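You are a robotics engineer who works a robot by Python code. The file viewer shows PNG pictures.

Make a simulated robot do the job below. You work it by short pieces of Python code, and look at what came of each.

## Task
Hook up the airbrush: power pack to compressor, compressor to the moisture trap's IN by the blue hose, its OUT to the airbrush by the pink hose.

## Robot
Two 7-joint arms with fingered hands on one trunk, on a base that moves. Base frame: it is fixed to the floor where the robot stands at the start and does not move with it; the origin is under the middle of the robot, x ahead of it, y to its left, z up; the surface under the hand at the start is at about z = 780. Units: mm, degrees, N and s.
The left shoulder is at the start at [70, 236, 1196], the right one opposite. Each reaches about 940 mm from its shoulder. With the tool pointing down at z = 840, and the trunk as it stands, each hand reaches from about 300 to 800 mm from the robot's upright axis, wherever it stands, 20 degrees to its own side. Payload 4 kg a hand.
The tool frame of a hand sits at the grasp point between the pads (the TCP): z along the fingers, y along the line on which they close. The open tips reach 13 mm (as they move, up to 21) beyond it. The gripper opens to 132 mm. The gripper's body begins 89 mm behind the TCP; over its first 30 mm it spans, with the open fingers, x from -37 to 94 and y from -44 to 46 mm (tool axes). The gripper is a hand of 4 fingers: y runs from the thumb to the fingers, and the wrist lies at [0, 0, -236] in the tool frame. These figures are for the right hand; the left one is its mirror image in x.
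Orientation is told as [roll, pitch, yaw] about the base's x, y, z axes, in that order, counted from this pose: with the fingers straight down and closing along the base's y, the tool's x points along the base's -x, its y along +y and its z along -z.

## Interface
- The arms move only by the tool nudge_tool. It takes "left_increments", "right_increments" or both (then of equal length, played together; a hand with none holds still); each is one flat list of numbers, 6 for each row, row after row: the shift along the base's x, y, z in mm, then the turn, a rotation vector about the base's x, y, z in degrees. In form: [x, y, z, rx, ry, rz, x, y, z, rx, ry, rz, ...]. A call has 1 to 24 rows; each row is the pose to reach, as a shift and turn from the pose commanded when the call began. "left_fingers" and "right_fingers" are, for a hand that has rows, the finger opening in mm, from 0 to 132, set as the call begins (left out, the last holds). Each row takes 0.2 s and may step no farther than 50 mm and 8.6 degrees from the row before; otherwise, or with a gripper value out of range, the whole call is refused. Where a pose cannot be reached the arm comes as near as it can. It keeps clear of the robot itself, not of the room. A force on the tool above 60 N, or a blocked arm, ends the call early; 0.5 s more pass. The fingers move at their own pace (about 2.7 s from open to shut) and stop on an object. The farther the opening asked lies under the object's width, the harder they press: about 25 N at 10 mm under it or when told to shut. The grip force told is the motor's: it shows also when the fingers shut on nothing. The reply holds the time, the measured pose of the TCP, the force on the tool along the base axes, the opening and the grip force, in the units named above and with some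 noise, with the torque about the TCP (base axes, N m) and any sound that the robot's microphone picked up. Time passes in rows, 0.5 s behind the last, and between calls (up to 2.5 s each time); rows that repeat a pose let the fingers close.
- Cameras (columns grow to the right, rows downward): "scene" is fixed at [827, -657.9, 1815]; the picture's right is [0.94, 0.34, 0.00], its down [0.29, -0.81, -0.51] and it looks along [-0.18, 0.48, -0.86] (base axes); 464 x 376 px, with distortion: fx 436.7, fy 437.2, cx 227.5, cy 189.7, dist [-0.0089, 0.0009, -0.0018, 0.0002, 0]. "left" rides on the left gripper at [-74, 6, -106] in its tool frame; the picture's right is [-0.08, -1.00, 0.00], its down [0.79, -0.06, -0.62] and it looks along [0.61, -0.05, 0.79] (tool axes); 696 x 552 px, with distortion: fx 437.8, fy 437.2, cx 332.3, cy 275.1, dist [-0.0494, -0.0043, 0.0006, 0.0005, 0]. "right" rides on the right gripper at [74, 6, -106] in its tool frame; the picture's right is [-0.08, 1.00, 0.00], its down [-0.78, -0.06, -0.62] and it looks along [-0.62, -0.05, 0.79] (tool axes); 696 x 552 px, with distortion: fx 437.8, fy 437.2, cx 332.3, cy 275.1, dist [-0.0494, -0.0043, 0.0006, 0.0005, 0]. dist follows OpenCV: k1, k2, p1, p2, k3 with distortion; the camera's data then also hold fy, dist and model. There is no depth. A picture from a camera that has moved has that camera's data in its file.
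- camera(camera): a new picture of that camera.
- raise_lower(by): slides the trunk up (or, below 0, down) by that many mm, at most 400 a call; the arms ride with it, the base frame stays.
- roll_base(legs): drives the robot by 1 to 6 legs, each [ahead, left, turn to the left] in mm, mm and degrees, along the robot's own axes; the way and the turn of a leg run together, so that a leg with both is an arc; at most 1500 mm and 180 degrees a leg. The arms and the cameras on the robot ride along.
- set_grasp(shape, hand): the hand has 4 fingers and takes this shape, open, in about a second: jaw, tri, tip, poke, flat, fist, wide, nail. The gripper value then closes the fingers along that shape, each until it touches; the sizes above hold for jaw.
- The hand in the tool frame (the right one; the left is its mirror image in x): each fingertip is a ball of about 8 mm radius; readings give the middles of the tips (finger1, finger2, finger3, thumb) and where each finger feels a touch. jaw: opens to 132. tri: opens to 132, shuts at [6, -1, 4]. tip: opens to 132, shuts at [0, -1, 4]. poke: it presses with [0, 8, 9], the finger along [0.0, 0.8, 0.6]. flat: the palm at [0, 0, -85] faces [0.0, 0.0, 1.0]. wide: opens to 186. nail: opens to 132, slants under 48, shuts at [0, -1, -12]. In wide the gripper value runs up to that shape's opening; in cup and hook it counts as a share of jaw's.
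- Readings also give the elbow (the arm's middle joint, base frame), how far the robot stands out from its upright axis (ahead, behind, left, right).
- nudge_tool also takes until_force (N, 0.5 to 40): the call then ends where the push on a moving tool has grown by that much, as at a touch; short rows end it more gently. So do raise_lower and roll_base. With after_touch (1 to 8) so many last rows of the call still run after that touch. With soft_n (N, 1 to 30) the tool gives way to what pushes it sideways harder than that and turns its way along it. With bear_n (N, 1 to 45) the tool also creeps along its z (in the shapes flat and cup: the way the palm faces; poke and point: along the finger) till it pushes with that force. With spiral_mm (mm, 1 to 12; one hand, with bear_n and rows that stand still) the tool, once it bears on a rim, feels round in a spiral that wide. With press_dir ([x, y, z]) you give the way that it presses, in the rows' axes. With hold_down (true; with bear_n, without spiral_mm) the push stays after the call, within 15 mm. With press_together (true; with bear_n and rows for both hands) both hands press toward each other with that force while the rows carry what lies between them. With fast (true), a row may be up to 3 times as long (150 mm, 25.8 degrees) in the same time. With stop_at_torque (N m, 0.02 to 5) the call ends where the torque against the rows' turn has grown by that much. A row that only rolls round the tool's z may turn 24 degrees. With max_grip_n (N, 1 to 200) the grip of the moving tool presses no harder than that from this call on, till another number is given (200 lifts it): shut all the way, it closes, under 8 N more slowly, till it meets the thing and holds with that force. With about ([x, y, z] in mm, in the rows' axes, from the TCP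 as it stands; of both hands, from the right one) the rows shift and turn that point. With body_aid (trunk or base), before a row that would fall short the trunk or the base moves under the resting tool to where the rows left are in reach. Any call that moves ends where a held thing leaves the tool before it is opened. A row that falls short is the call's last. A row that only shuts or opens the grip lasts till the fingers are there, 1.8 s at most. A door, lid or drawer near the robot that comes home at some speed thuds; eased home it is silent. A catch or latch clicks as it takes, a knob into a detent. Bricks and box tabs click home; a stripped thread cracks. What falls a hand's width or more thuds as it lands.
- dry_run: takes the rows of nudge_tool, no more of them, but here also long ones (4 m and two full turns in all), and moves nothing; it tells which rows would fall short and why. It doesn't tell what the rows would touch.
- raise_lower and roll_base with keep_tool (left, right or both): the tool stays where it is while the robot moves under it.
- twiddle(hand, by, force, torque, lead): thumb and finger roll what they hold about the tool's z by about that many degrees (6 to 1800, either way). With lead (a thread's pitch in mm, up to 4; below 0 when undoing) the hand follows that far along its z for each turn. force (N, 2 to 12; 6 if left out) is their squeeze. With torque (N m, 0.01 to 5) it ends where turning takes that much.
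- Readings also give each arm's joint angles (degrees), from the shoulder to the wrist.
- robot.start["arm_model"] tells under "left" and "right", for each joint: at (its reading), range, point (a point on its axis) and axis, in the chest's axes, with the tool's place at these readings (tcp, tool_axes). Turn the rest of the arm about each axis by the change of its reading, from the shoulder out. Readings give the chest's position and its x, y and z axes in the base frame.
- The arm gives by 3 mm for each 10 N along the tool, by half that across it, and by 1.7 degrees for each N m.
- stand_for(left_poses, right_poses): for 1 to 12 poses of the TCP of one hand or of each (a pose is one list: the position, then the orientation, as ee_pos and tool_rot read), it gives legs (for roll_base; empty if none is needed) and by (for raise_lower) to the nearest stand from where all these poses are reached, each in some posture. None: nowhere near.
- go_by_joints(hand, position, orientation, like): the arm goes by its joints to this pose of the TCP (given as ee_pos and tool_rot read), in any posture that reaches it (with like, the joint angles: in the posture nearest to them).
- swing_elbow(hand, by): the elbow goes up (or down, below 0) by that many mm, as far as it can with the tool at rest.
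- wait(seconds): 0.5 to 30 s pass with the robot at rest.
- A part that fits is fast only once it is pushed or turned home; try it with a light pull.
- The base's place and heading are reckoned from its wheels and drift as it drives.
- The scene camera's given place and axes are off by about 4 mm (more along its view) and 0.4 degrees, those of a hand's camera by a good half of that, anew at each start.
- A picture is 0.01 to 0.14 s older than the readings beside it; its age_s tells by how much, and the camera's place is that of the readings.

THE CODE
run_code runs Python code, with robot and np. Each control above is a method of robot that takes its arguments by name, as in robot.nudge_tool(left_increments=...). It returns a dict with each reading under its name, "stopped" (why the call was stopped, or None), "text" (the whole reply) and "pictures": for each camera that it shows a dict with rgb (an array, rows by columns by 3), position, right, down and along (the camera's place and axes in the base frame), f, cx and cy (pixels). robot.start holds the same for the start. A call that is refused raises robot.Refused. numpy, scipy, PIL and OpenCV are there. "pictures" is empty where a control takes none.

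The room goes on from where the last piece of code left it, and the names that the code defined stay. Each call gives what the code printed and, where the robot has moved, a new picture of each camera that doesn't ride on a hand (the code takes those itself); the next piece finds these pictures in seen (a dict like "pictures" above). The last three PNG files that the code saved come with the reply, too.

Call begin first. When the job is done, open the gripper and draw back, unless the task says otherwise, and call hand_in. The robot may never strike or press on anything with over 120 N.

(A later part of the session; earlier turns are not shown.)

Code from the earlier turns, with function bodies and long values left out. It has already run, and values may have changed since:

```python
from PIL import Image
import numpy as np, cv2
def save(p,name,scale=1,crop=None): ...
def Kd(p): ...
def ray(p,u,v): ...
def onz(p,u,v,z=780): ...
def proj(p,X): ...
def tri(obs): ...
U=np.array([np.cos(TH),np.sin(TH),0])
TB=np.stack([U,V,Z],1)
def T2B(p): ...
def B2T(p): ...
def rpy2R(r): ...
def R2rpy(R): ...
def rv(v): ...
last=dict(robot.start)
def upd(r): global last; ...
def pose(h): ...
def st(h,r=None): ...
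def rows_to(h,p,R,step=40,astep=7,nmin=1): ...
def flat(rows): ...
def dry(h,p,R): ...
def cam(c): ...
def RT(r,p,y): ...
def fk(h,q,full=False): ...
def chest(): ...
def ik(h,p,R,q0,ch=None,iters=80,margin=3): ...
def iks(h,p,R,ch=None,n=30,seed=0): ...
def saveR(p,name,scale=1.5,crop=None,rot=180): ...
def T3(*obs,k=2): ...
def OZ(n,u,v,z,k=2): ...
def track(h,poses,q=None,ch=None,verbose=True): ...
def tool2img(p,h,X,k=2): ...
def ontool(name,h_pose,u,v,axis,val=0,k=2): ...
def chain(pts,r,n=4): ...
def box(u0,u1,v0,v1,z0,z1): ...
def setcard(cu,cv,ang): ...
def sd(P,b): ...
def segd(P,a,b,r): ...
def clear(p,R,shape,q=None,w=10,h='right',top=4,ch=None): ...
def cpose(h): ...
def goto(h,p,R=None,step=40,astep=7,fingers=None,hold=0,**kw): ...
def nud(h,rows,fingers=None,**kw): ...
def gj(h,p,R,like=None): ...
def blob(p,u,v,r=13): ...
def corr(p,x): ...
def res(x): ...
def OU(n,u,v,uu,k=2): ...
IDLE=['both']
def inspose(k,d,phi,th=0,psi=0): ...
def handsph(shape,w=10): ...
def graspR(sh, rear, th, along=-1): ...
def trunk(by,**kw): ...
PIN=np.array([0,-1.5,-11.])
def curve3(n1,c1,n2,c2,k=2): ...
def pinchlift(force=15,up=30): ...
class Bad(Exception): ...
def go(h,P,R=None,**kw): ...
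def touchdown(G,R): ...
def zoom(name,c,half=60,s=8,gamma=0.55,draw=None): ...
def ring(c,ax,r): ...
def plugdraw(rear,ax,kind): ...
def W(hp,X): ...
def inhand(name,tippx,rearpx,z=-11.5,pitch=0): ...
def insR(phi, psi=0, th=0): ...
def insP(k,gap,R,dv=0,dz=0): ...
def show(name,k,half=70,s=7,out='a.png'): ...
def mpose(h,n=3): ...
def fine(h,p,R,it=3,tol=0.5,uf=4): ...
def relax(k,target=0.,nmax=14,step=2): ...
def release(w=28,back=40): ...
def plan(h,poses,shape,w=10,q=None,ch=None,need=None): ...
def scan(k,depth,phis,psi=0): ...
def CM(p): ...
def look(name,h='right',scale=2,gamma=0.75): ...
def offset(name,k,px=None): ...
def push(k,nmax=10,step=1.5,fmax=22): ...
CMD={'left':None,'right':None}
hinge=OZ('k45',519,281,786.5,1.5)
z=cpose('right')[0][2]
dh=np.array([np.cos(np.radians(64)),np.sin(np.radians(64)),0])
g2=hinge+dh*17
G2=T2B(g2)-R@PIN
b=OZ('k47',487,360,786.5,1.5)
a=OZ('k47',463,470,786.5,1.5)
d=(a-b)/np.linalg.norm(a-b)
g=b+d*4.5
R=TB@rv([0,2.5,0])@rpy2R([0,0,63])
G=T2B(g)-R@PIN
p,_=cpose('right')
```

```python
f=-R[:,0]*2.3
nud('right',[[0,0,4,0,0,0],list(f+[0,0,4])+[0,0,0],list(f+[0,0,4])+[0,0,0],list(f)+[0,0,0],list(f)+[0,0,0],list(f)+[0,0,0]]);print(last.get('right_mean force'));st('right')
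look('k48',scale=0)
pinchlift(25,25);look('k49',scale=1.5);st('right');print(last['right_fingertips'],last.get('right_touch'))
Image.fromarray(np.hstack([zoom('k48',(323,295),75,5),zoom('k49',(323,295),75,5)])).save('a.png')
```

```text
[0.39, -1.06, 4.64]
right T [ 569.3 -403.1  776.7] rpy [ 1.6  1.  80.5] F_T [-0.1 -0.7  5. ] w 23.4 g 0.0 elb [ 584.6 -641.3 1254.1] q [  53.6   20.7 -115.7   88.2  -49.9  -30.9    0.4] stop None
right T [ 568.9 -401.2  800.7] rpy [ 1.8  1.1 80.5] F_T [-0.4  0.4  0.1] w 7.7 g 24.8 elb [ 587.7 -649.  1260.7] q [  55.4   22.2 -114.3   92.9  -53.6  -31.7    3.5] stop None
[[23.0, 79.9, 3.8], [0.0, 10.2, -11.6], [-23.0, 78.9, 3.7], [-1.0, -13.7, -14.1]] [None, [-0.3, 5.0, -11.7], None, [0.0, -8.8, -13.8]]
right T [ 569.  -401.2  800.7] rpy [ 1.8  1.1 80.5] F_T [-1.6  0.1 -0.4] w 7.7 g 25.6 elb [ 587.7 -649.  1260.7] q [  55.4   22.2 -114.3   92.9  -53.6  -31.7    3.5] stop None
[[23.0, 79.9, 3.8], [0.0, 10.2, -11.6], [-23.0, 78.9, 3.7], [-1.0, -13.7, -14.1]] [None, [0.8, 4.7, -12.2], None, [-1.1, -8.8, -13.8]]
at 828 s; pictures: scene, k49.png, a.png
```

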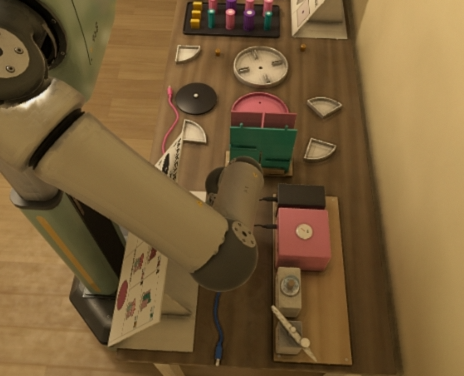

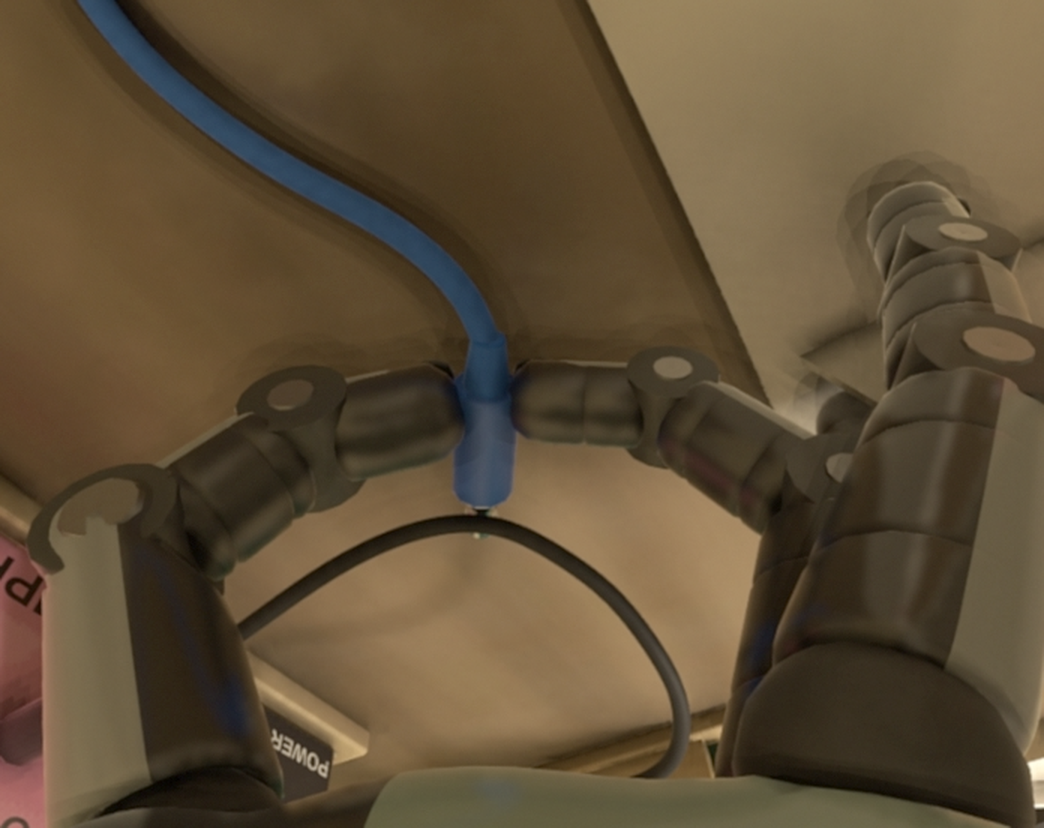

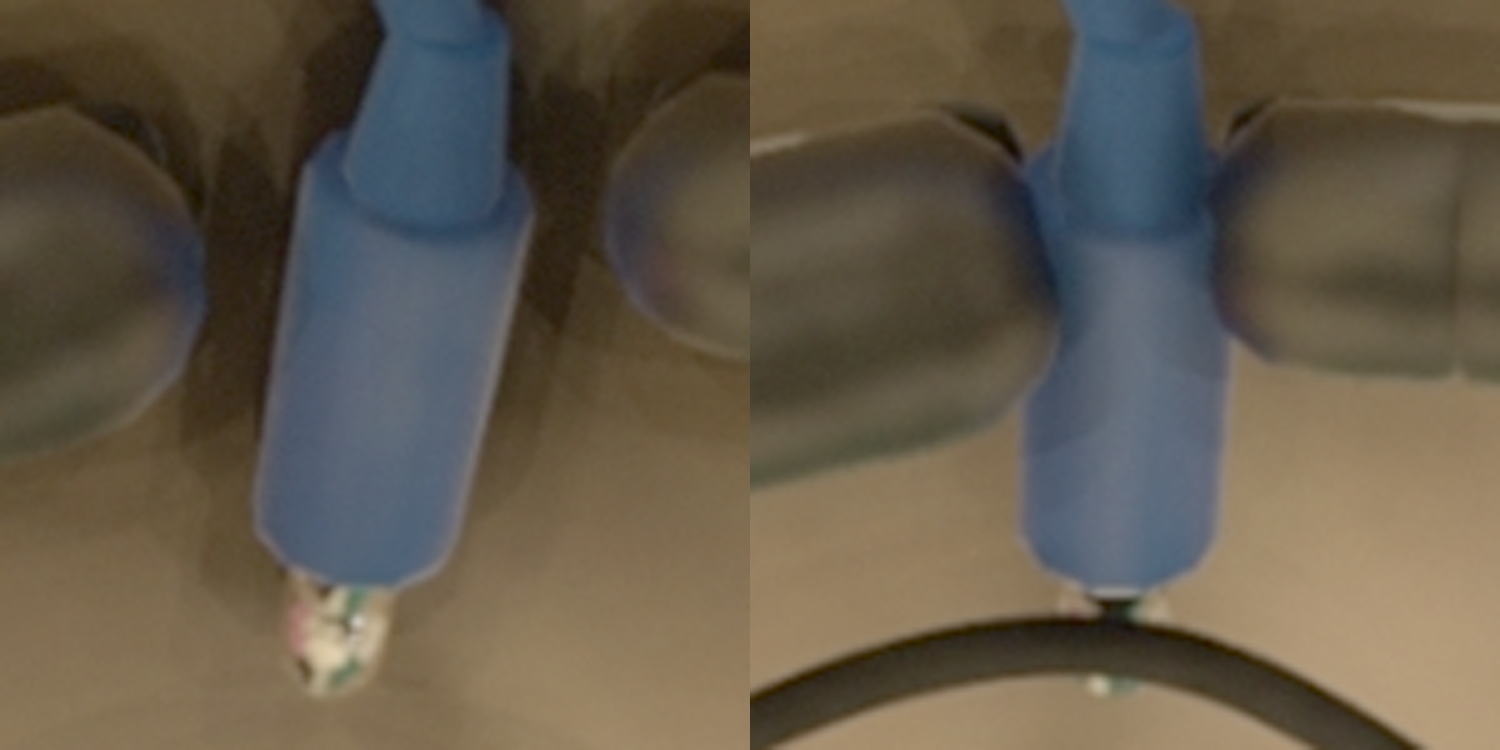

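```python
Rn=TB@rv([0,2.5,0])@rpy2R([0,0,60])
try:
    go('right',[594,-411,801],Rn,step=5,until_force=3)
    go('right',[608,-432,803],Rn,step=5,until_force=3)
    go('right',[615,-436,840],RT(0,0,40),step=8);st('right')
except Bad as e:print(e)
look('k50',scale=1.5);Image.fromarray(zoom('k50',(323,300),75,6)).save('a.png')
```

```text
right T [ 614.1 -436.8  839.7] rpy [-0.3  0.4 57.6] F_T [-0.1  0.6  0.2] w 7.7 g 24.6 elb [ 587.7 -690.  1284.1] q [  57.9   29.3 -107.7   97.   -59.1  -31.4   23. ] stop None
at 833 s; pictures: scene, k50.png, a.png
```

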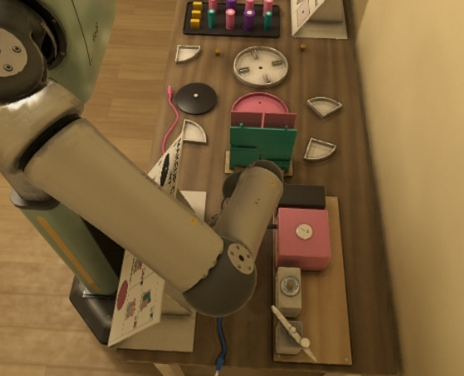

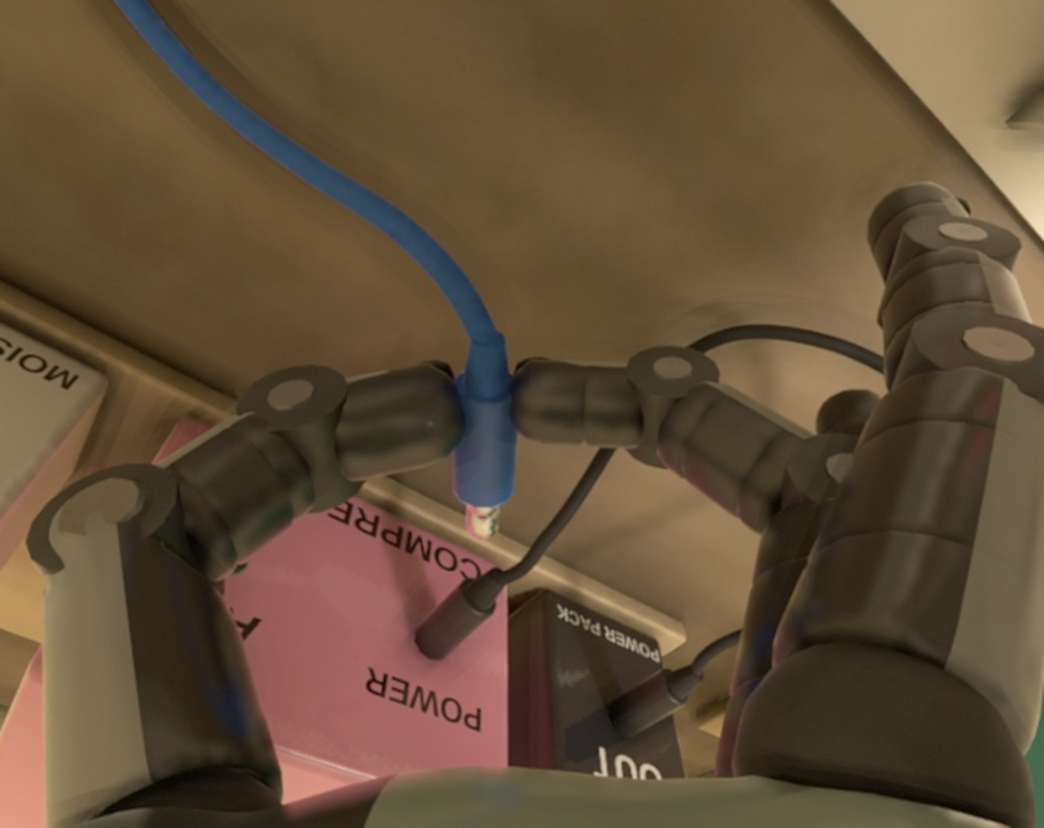

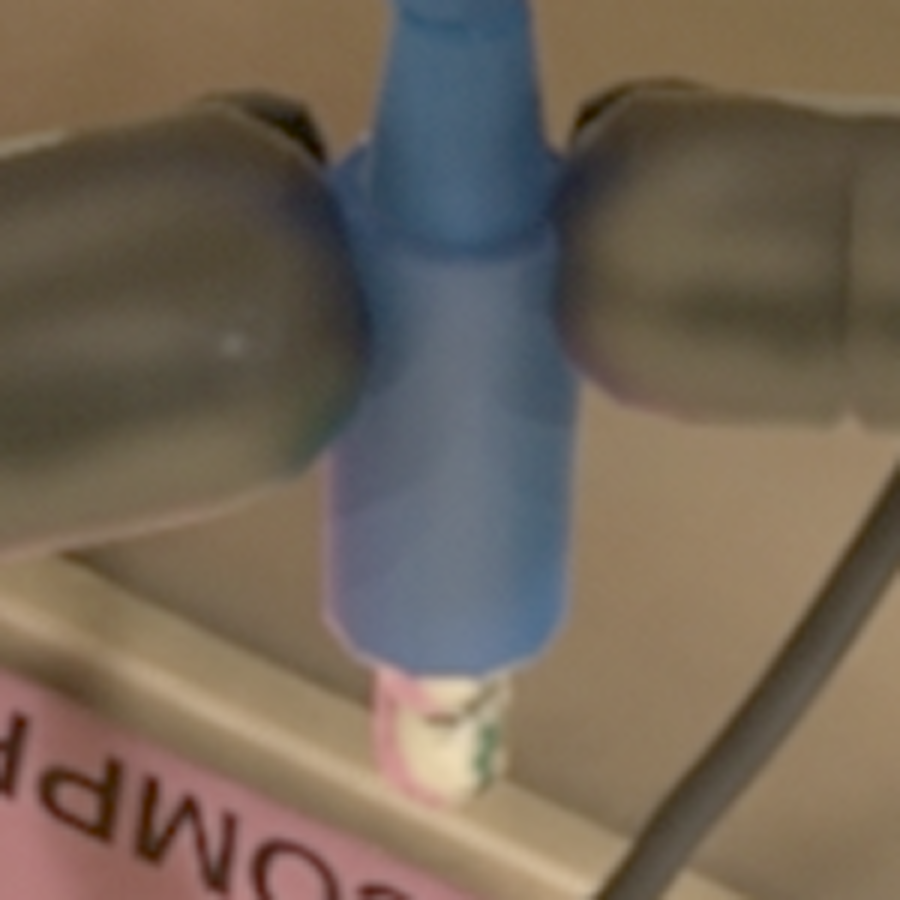

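```python
TIP,AX=inhand('k50',(321.2,354.6),(324.3,258.8),z=-11.5,pitch=1.5)
print('POW plug',OU('k50',430,645,706.6,1.5))
IDLE[0]='crept';scan('AIR',14.5,range(10,60,5));scan('AIR',14.5,range(10,60,10),2)
```

```text
rear [  6.3  -0.4 -11.5] tip [-33.5  -4.9 -10.6] len 40.04972021158119 yaw 6.414226317874167
POW plug [ 706.6 -393.3  835.2]
10 [(-6, 'f-23', 'comp'), (4, 'th', 'trap'), (6, 'th', 'comp')]
15 [(-6, 'f-23', 'comp'), (4, 'th', 'trap'), (6, 'th', 'comp')]
20 [(-6, 'f-23', 'comp'), (4, 'th', 'trap'), (6, 'th', 'comp')]
25 [(-5, 'f-23', 'comp'), (4, 'th', 'trap'), (6, 'th', 'comp')]
30 [(-5, 'f-23', 'comp'), (4, 'th', 'trap'), (6, 'th', 'comp')]
35 [(-5, 'f-23', 'comp'), (4, 'th', 'trap'), (6, 'th', 'comp')]
40 [(-4, 'f-23', 'comp'), (2, 'body', 'brush'), (4, 'th', 'trap')]
45 [(-3, 'body', 'brush'), (-2, 'f-23', 'comp'), (4, 'th', 'trap')]
50 [(-5, 'body', 'brush'), (-1, 'body', 'trap'), (2, 'blk', 'brush')]
55 [(-8, 'body', 'brush'), (-7, 'blk', 'brush'), (-7, 'body', 'trap')]
10 [(-4, 'f-23', 'comp'), (2, 'th', 'trap'), (6, 'th', 'comp')]
20 [(-4, 'f-23', 'comp'), (2, 'th', 'trap'), (5, 'th', 'comp')]
30 [(-3, 'f-23', 'comp'), (2, 'th', 'trap'), (5, 'th', 'comp')]
40 [(-1, 'f-23', 'comp'), (1, 'body', 'brush'), (2, 'th', 'trap')]
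50 [(-6, 'body', 'brush'), (-1, 'body', 'trap'), (2, 'th', 'trap')]
at 833 s; pictures: none, as the robot has not moved
```

```python
def approach(k,Ri,via=(),name='j1'):
    ps=list(via)+[(insP(k,28,Ri),Ri)]
    plan('right',ps+[(insP(k,8,Ri),Ri)],'nail',need=6)
    for p,Rr in ps:go('right',B2T(p),Rr,step=10,astep=5)
    r=goto('right',insP(k,13,Ri),Ri,step=4,until_force=3,hold=2);st('right')
    look(name,scale=1.5);o=offset(name,k);show(name,k,60,6);return o
Ri=insR(32)
o=approach('AIR',Ri,[(T2B([625,-440,845]),TB@rv([15,0,0])@rpy2R([0,0,22]))])
```

```text
[ 625. -440.  845.] e0 [  53.   42. -102.   99.  -43.  -21.   22.] [(53, 'th', 'comp'), (53, 'th', 'trap'), (69, 'body', 'comp')]
[ 645.1 -449.1  825. ] e0 [ 45.  47. -97.  89. -29.  -0.  22.] [(37, 'f-23', 'comp'), (38, 'blk', 'comp'), (41, 'body', 'comp')]
[ 665.1 -449.1  825. ] e0 [ 47.  45. -97.  85. -30.   2.  22.] [(17, 'f-23', 'comp'), (26, 'body', 'comp'), (27, 'th', 'trap')]
right T [ 661.5 -448.7  823.3] rpy [31.7 -4.5 22.2] F_T [-1.4  0.3  0.2] w 7.4 g 24.8 elb [ 505.6 -773.5 1276.2] q [ 45.4  46.1 -95.8  87.  -30.4   0.2  21.3] stop None
hole px [322.8 381.2] H-SK [0.  0.8 2.3] hole-tip [12.4 -0.1  1.7] axis [ 0.1 -0. ]
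origin 261 294 tip T [-12.4   0.9   0.6]
at 838 s; pictures: scene, j1.png, a.png
```

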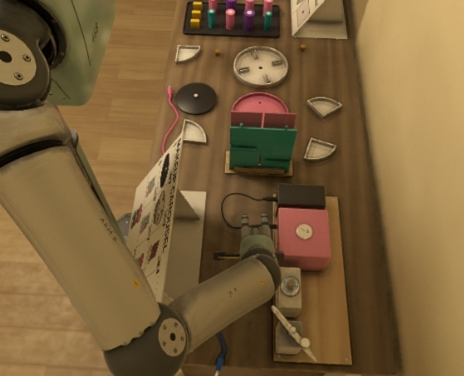

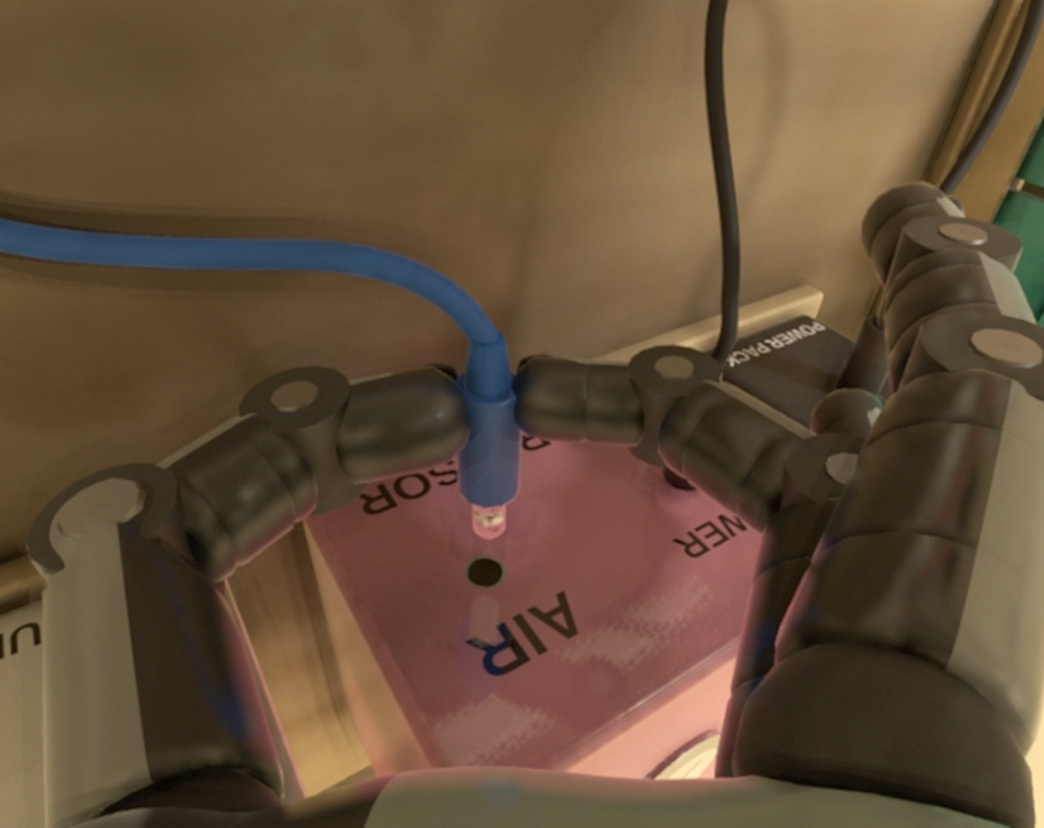

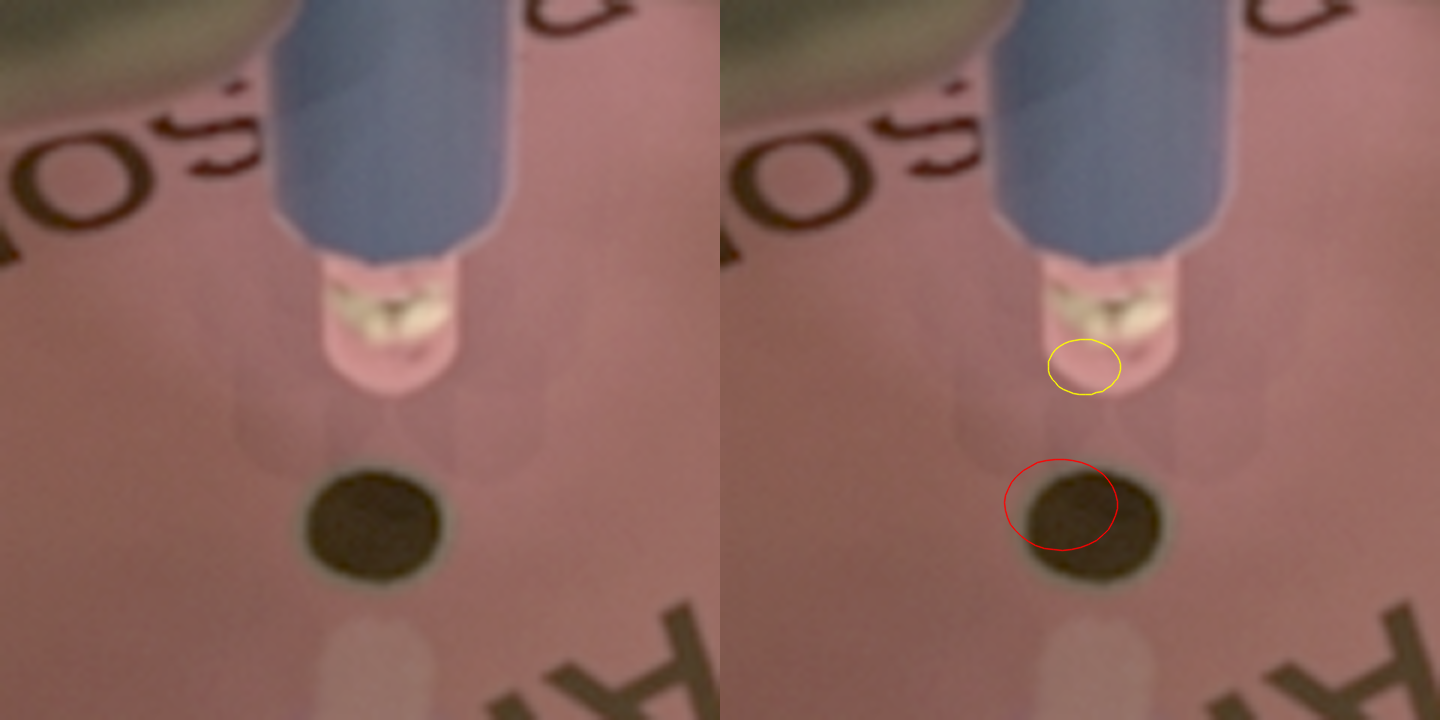

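```python
TIP,AX=inhand('j1',(325.6,355.2),(325.6,258.8),z=-11.5,pitch=1.5)
def stepto(k,o,gap,name,h=50):
    d=T2B([o[0]-gap,o[1],o[2]]);nud('right',[list(d/2)+[0,0,0],list(d)+[0,0,0],list(d)+[0,0,0]])
    look(name,scale=0);o=offset(name,k);show(name,k,h,7);return o
o=offset('j1','AIR');o=stepto('AIR',o,6,'j2')
```

```text
rear [  6.3  -0.1 -11.5] tip [-33.9  -3.5 -10.6] len 40.31771188225132 yaw 4.827159032098417
hole px [322.8 381.2] H-SK [0.  0.8 2.3] hole-tip [12.1 -1.3  0.9] axis [1.4 0.8]
hole px [326.2 366.7] H-SK [ 0.  -0.1  0.6] hole-tip [5.6 0.1 0.5] axis [1.4 0.8]
origin 275 305 tip T [-5.6 -0.2  0.1]
at 839 s; pictures: scene, a.png
```

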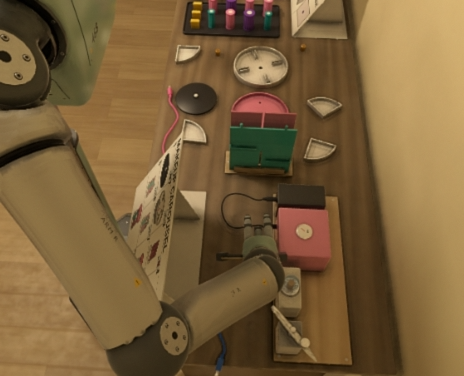

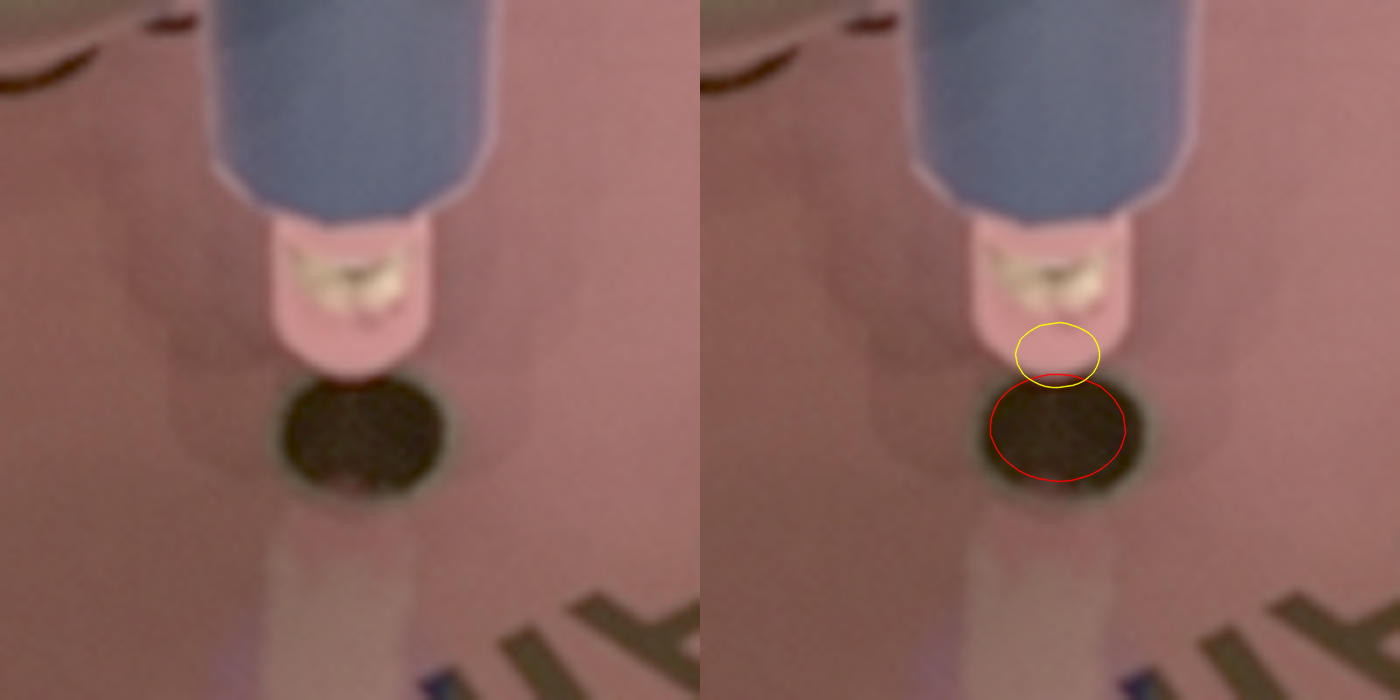

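```python
r=nud('right',[list(T2B([i,0.3,0.6]))+[0,0,0] for i in range(1,15)],until_force=4);st('right')
look('j3',scale=0);show('j3','AIR',50,7)
```

```text
right T [ 678.4 -449.8  825.7] rpy [31.7 -4.4 22.2] F_T [-4.  -0.7 -0.3] w 7.3 g 25.6 elb [ 518.9 -765.4 1278.4] q [ 47.7  44.5 -97.2  84.1 -30.8   2.5  22.1] stop None
origin 275 305 tip T [5.1 1.6 1.2]
at 843 s; pictures: scene, a.png
```

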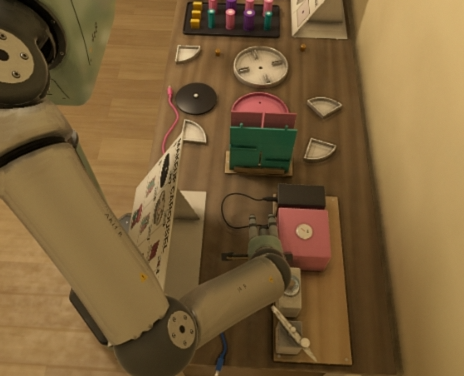

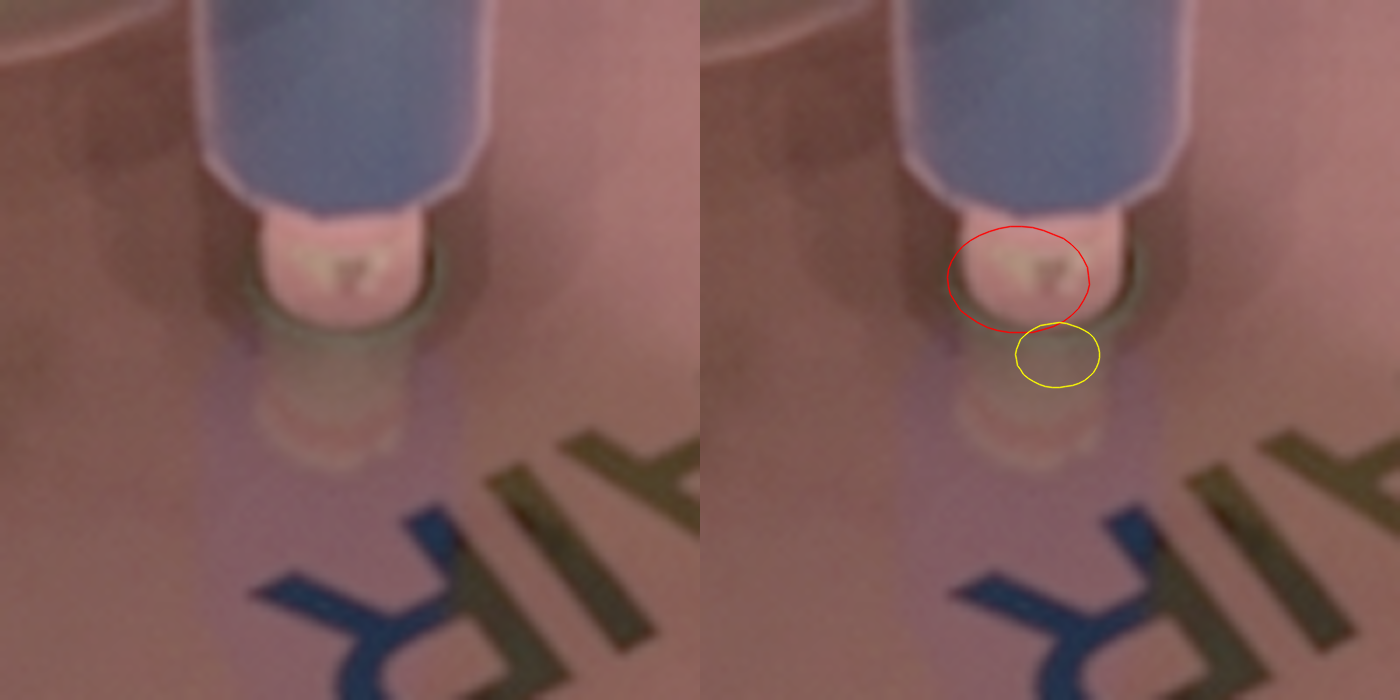

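```python
push('AIR',14,1.7,22)
look('j4',scale=1.5);show('j4','AIR',60,6);print(last.get('right_touch'))
```

```text
0 tip [6.7 1.3 0.6] F [-4.2 -0.5 -0.3] Tq [0.01, -0.04, -0.04] w 7.3 24.9 [] None None None
1 tip [8.3 1.3 1. ] F [-3.  -0.4 -0.2] Tq [0.04, -0.02, -0.04] w 7.6 24.6 [] None None None
2 tip [8.8 1.3 0.8] F [-5.  -0.4 -0.1] Tq [-0.02, -0.04, -0.06] w 7.5 24.8 [] None None None
3 tip [9.4 1.3 0.9] F [-6.6 -0.4  0.2] Tq [-0.03, -0.1, -0.06] w 7.6 24.8 [] None None None
4 tip [9.9 1.5 0.6] F [-9.4 -0.5  0.4] Tq [-0.03, -0.12, -0.1] w 7.6 25.0 [] None None None
5 tip [9.4 1.8 0.4] F [-10.7  -0.9   1.3] Tq [0.02, -0.15, -0.11] w 7.8 25.4 [] None None None
6 tip [12.  2.  1.] F [-11.9  -0.2   0.9] Tq [-0.01, -0.1, -0.12] w 8.0 25.3 [] None None None
7 tip [12.5  1.7  1.1] F [-13.6  -0.1   1.4] Tq [0.03, -0.1, -0.12] w 8.0 24.8 [] None None None
8 tip [13.6  1.8 -0.5] F [-13.2  -0.9   2.3] Tq [-0.03, -0.21, -0.05] w 7.9 24.5 [] None None [-31.0, 71.4, -18.1]
origin 265 295 tip T [14.1  2.1 -0.1]
[None, [0.5, 4.4, -11.8], [-32.1, 70.6, -18.3], [-1.4, -7.8, -14.0]]
at 852 s; pictures: scene, j4.png, a.png
```

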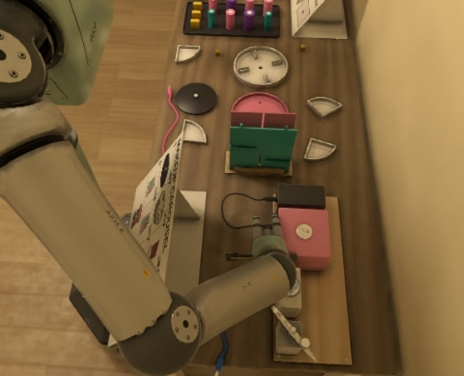

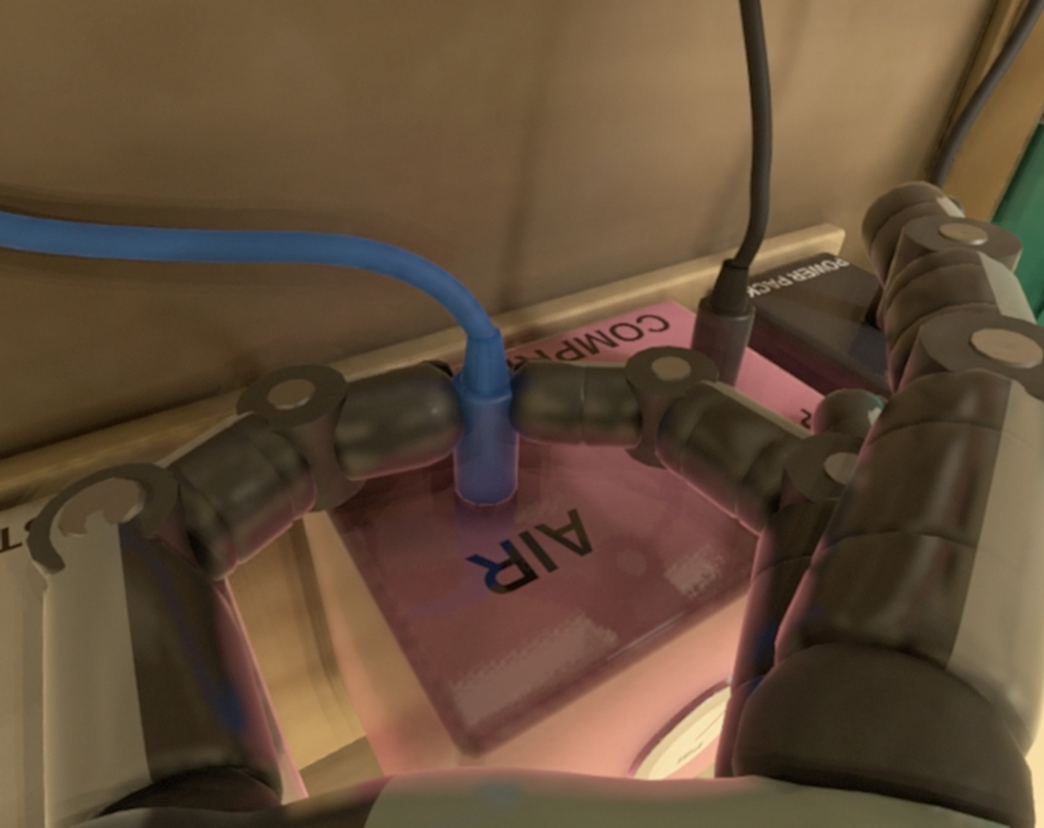

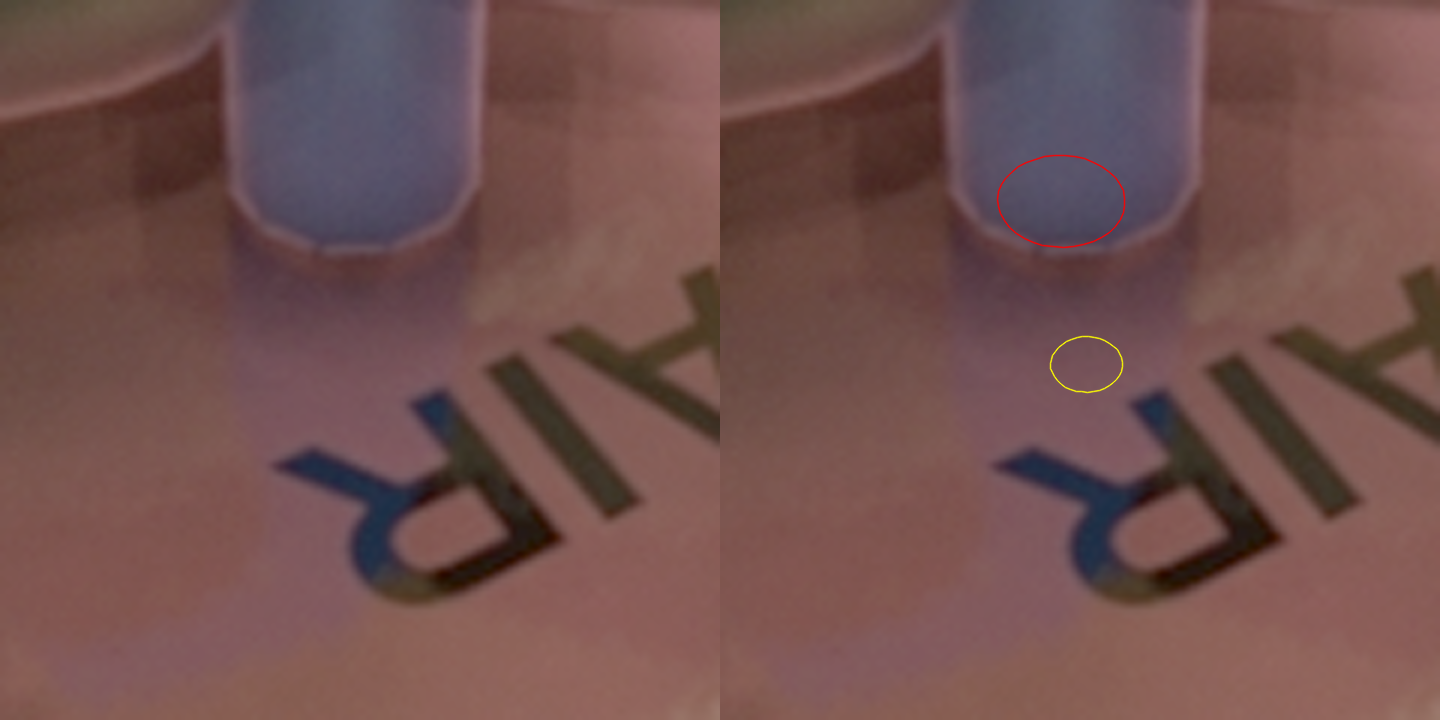

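```python
relax('AIR',-1.5)
def regrip_back(k,back=10,force=14,dpsi=2):
    nud('right',[[0]*6]*4,19);upd(robot.wait(seconds=0.5));CMD['right']=None
    p,R=cpose('right');R2=R@rv([0,0,-dpsi])
    r=goto('right',p-U*back,R2,step=2,until_force=3,hold=2);st('right')
    nud('right',[[0]*6]*5,0,max_grip_n=force);upd(robot.wait(seconds=1));st('right');print(last['right_fingertips'],last.get('right_touch'))
regrip_back('AIR',11);look('j5',scale=1.5)
```

```text
back 0 tip [13.8  1.7 -0.5] F [-9.9 -0.8  1.5]
back 1 tip [13.6  1.6 -0.4] F [-7.6 -0.4  0.7]
back 2 tip [14.3  0.4  1. ] F [-4.1  0.1 -0.2]
back 3 tip [14.2  0.4  1.2] F [-1.4  0.2 -0.8]
right T [ 676.7 -448.6  826.2] rpy [31.5 -5.3 23.6] F_T [ 0.1 -0.   0. ] w 18.7 g 0.1 elb [ 515.5 -767.5 1279.5] q [ 47.5  44.8 -97.   84.8 -30.7   2.   20.5] stop None
right T [ 676.4 -449.   825.9] rpy [31.6 -5.2 23.5] F_T [-1.1 -0.7  0. ] w 2.6 g 14.0 elb [ 515.5 -767.5 1279.5] q [ 47.4  44.8 -97.   84.7 -30.6   2.   20.5] stop None
[[22.9, 85.5, 0.7], [-0.2, 7.1, -10.9], [-23.3, 78.6, 4.1], [0.0, -13.5, -12.7]] [None, [0.6, 1.5, -10.2], None, [-3.8, -7.7, -12.2]]
at 864 s; pictures: scene, j5.png
```

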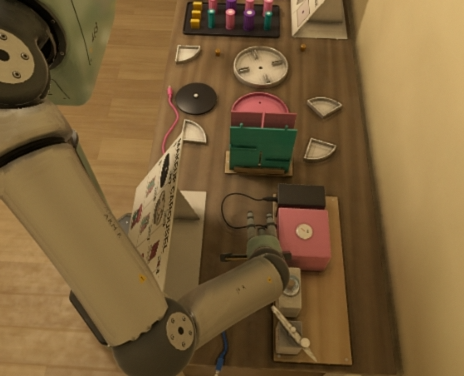

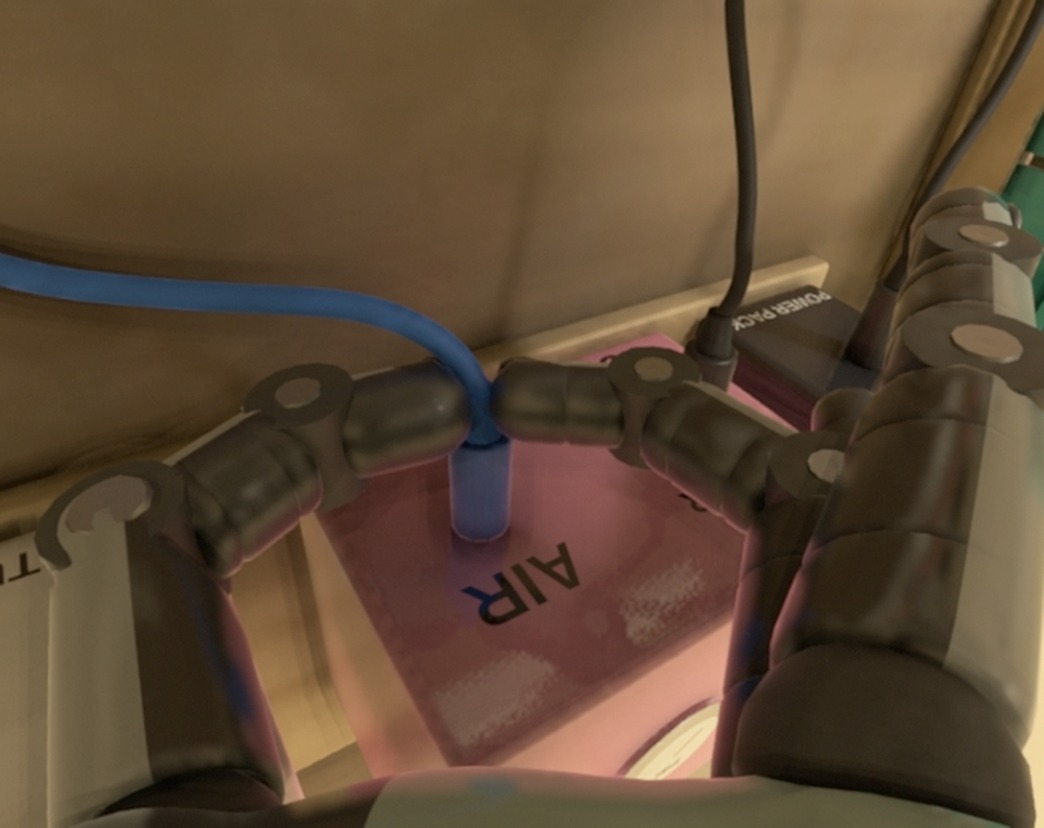

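```python
import inspect
push('AIR',12,1.7,19)
look('a1',scale=1.5);show('a1','AIR',60,6)
```

```text
0 tip [2.4 2.5 2.3] F [-3.6 -1.5  0.7] Tq [0.01, 0.02, -0.09] w 2.6 13.9 [] None None None
1 tip [2.5 2.4 2.3] F [-5.5 -0.8  0.2] Tq [0.01, -0.03, -0.09] w 2.7 13.5 [] None None None
2 tip [2.6 2.4 2.3] F [-7.7 -1.   0.2] Tq [0.03, -0.05, -0.13] w 2.7 14.0 [] None None None
3 tip [2.8 2.3 1.8] F [-10.1  -1.6   0.5] Tq [0.01, -0.07, -0.17] w 2.7 14.3 [] None None None
4 tip [3.  1.5 1.2] F [-11.8  -1.5   1. ] Tq [0.03, -0.07, -0.17] w 2.7 13.7 [] None None None
5 tip [3.2 1.6 1. ] F [-12.9  -1.5   0.6] Tq [-0.0, -0.08, -0.21] w 2.7 14.3 [] None None None
6 tip [4.9 2.1 0.3] F [-15.5  -2.3   0.9] Tq [0.04, -0.12, -0.21] w 2.7 14.0 [] None None None
7 tip [5.  1.9 0.1] F [-17.1  -1.6   1.2] Tq [0.0, -0.09, -0.24] w 2.7 13.7 [] None None None
8 tip [5.3 1.6 0.1] F [-18.8  -0.9   1.4] Tq [0.04, -0.1, -0.24] w 2.4 14.1 [] None None None
9 tip [ 6.2  2.  -0.5] F [-21.1  -2.1   1.1] Tq [0.08, -0.13, -0.34] w 2.4 13.7 [] None None None
origin 265 295 tip T [4.8 1.7 1.1]
at 874 s; pictures: scene, a1.png, a.png
```

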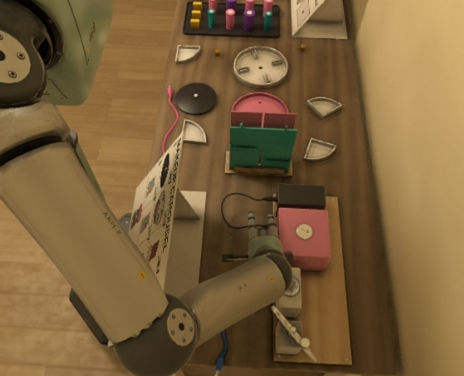

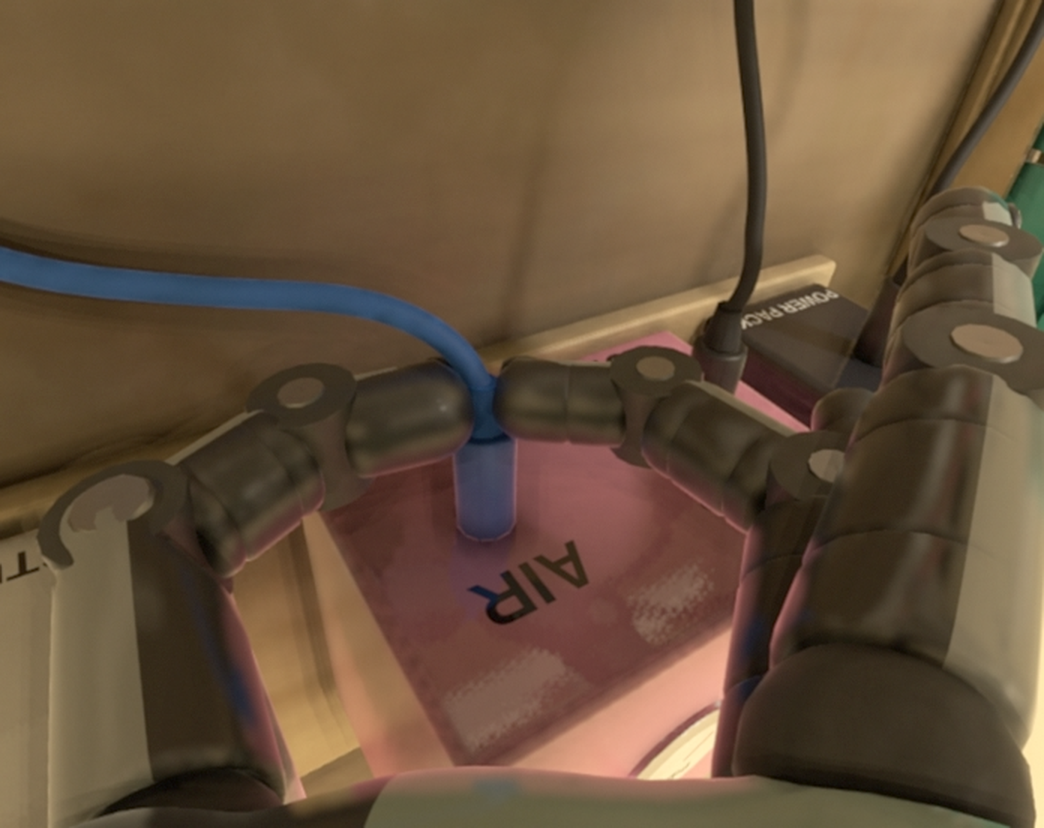

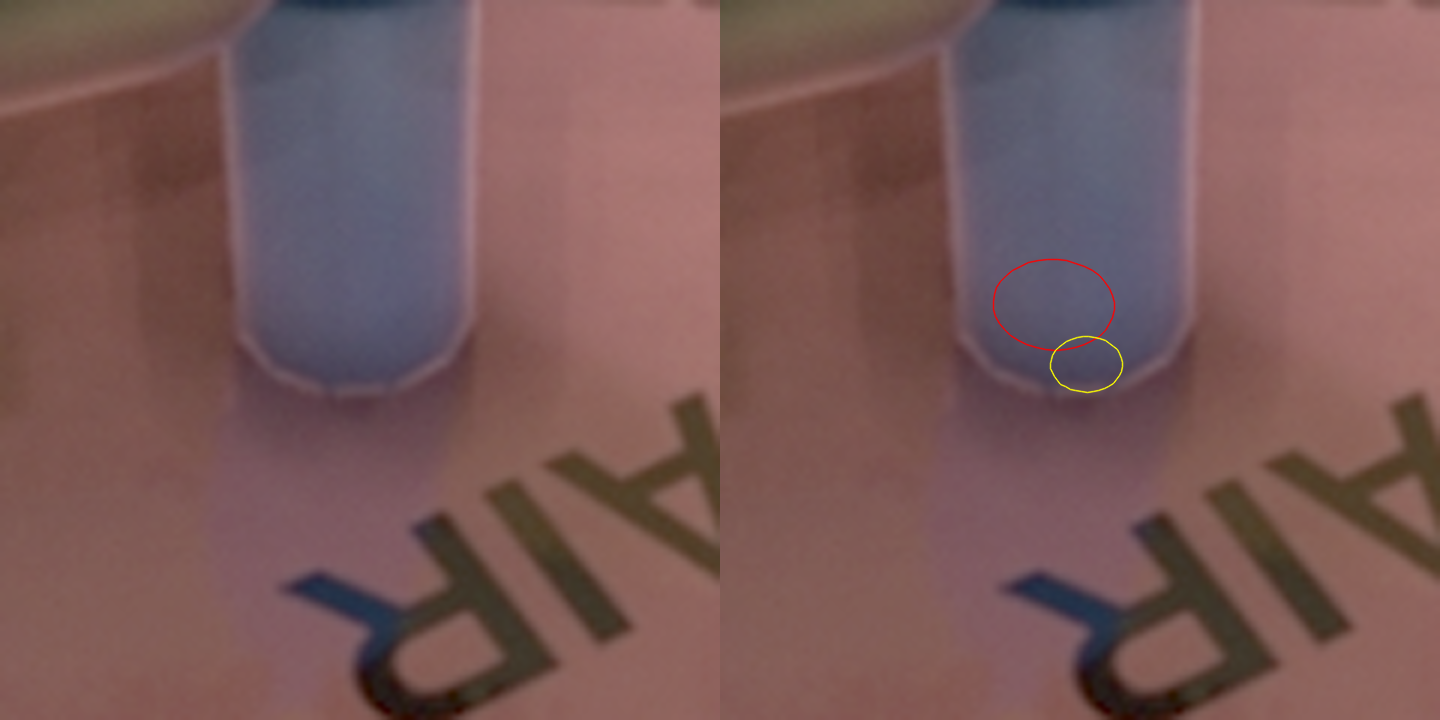

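```python
relax('AIR',1.5,16,2)
look('a2',scale=0);show('a2','AIR',60,6)
```

```text
back 0 tip [ 6.1  2.1 -0.2] F [-19.3  -1.7   0.4]
back 1 tip [ 5.9  2.1 -0.1] F [-16.3  -1.6   0.9]
back 2 tip [5.8 2.2 0.1] F [-14.2  -1.6   0.7]
back 3 tip [3.6 2.4 0.4] F [-10.9  -2.3   0. ]
back 4 tip [3.5 2.3 0.8] F [-9.3 -1.5  0. ]
back 5 tip [3.3 2.1 0.8] F [-6.  -0.8 -0. ]
back 6 tip [4.2 0.4 1.8] F [-3.7 -0.7  0. ]
back 7 tip [4.  0.3 2.2] F [-1.3  0.2  0.1]
back 8 tip [4.2 2.3 2.4] F [ 2.7 -0.4  0.5]
origin 265 295 tip T [3.4 2.5 2.4]
at 882 s; pictures: scene, a.png
```

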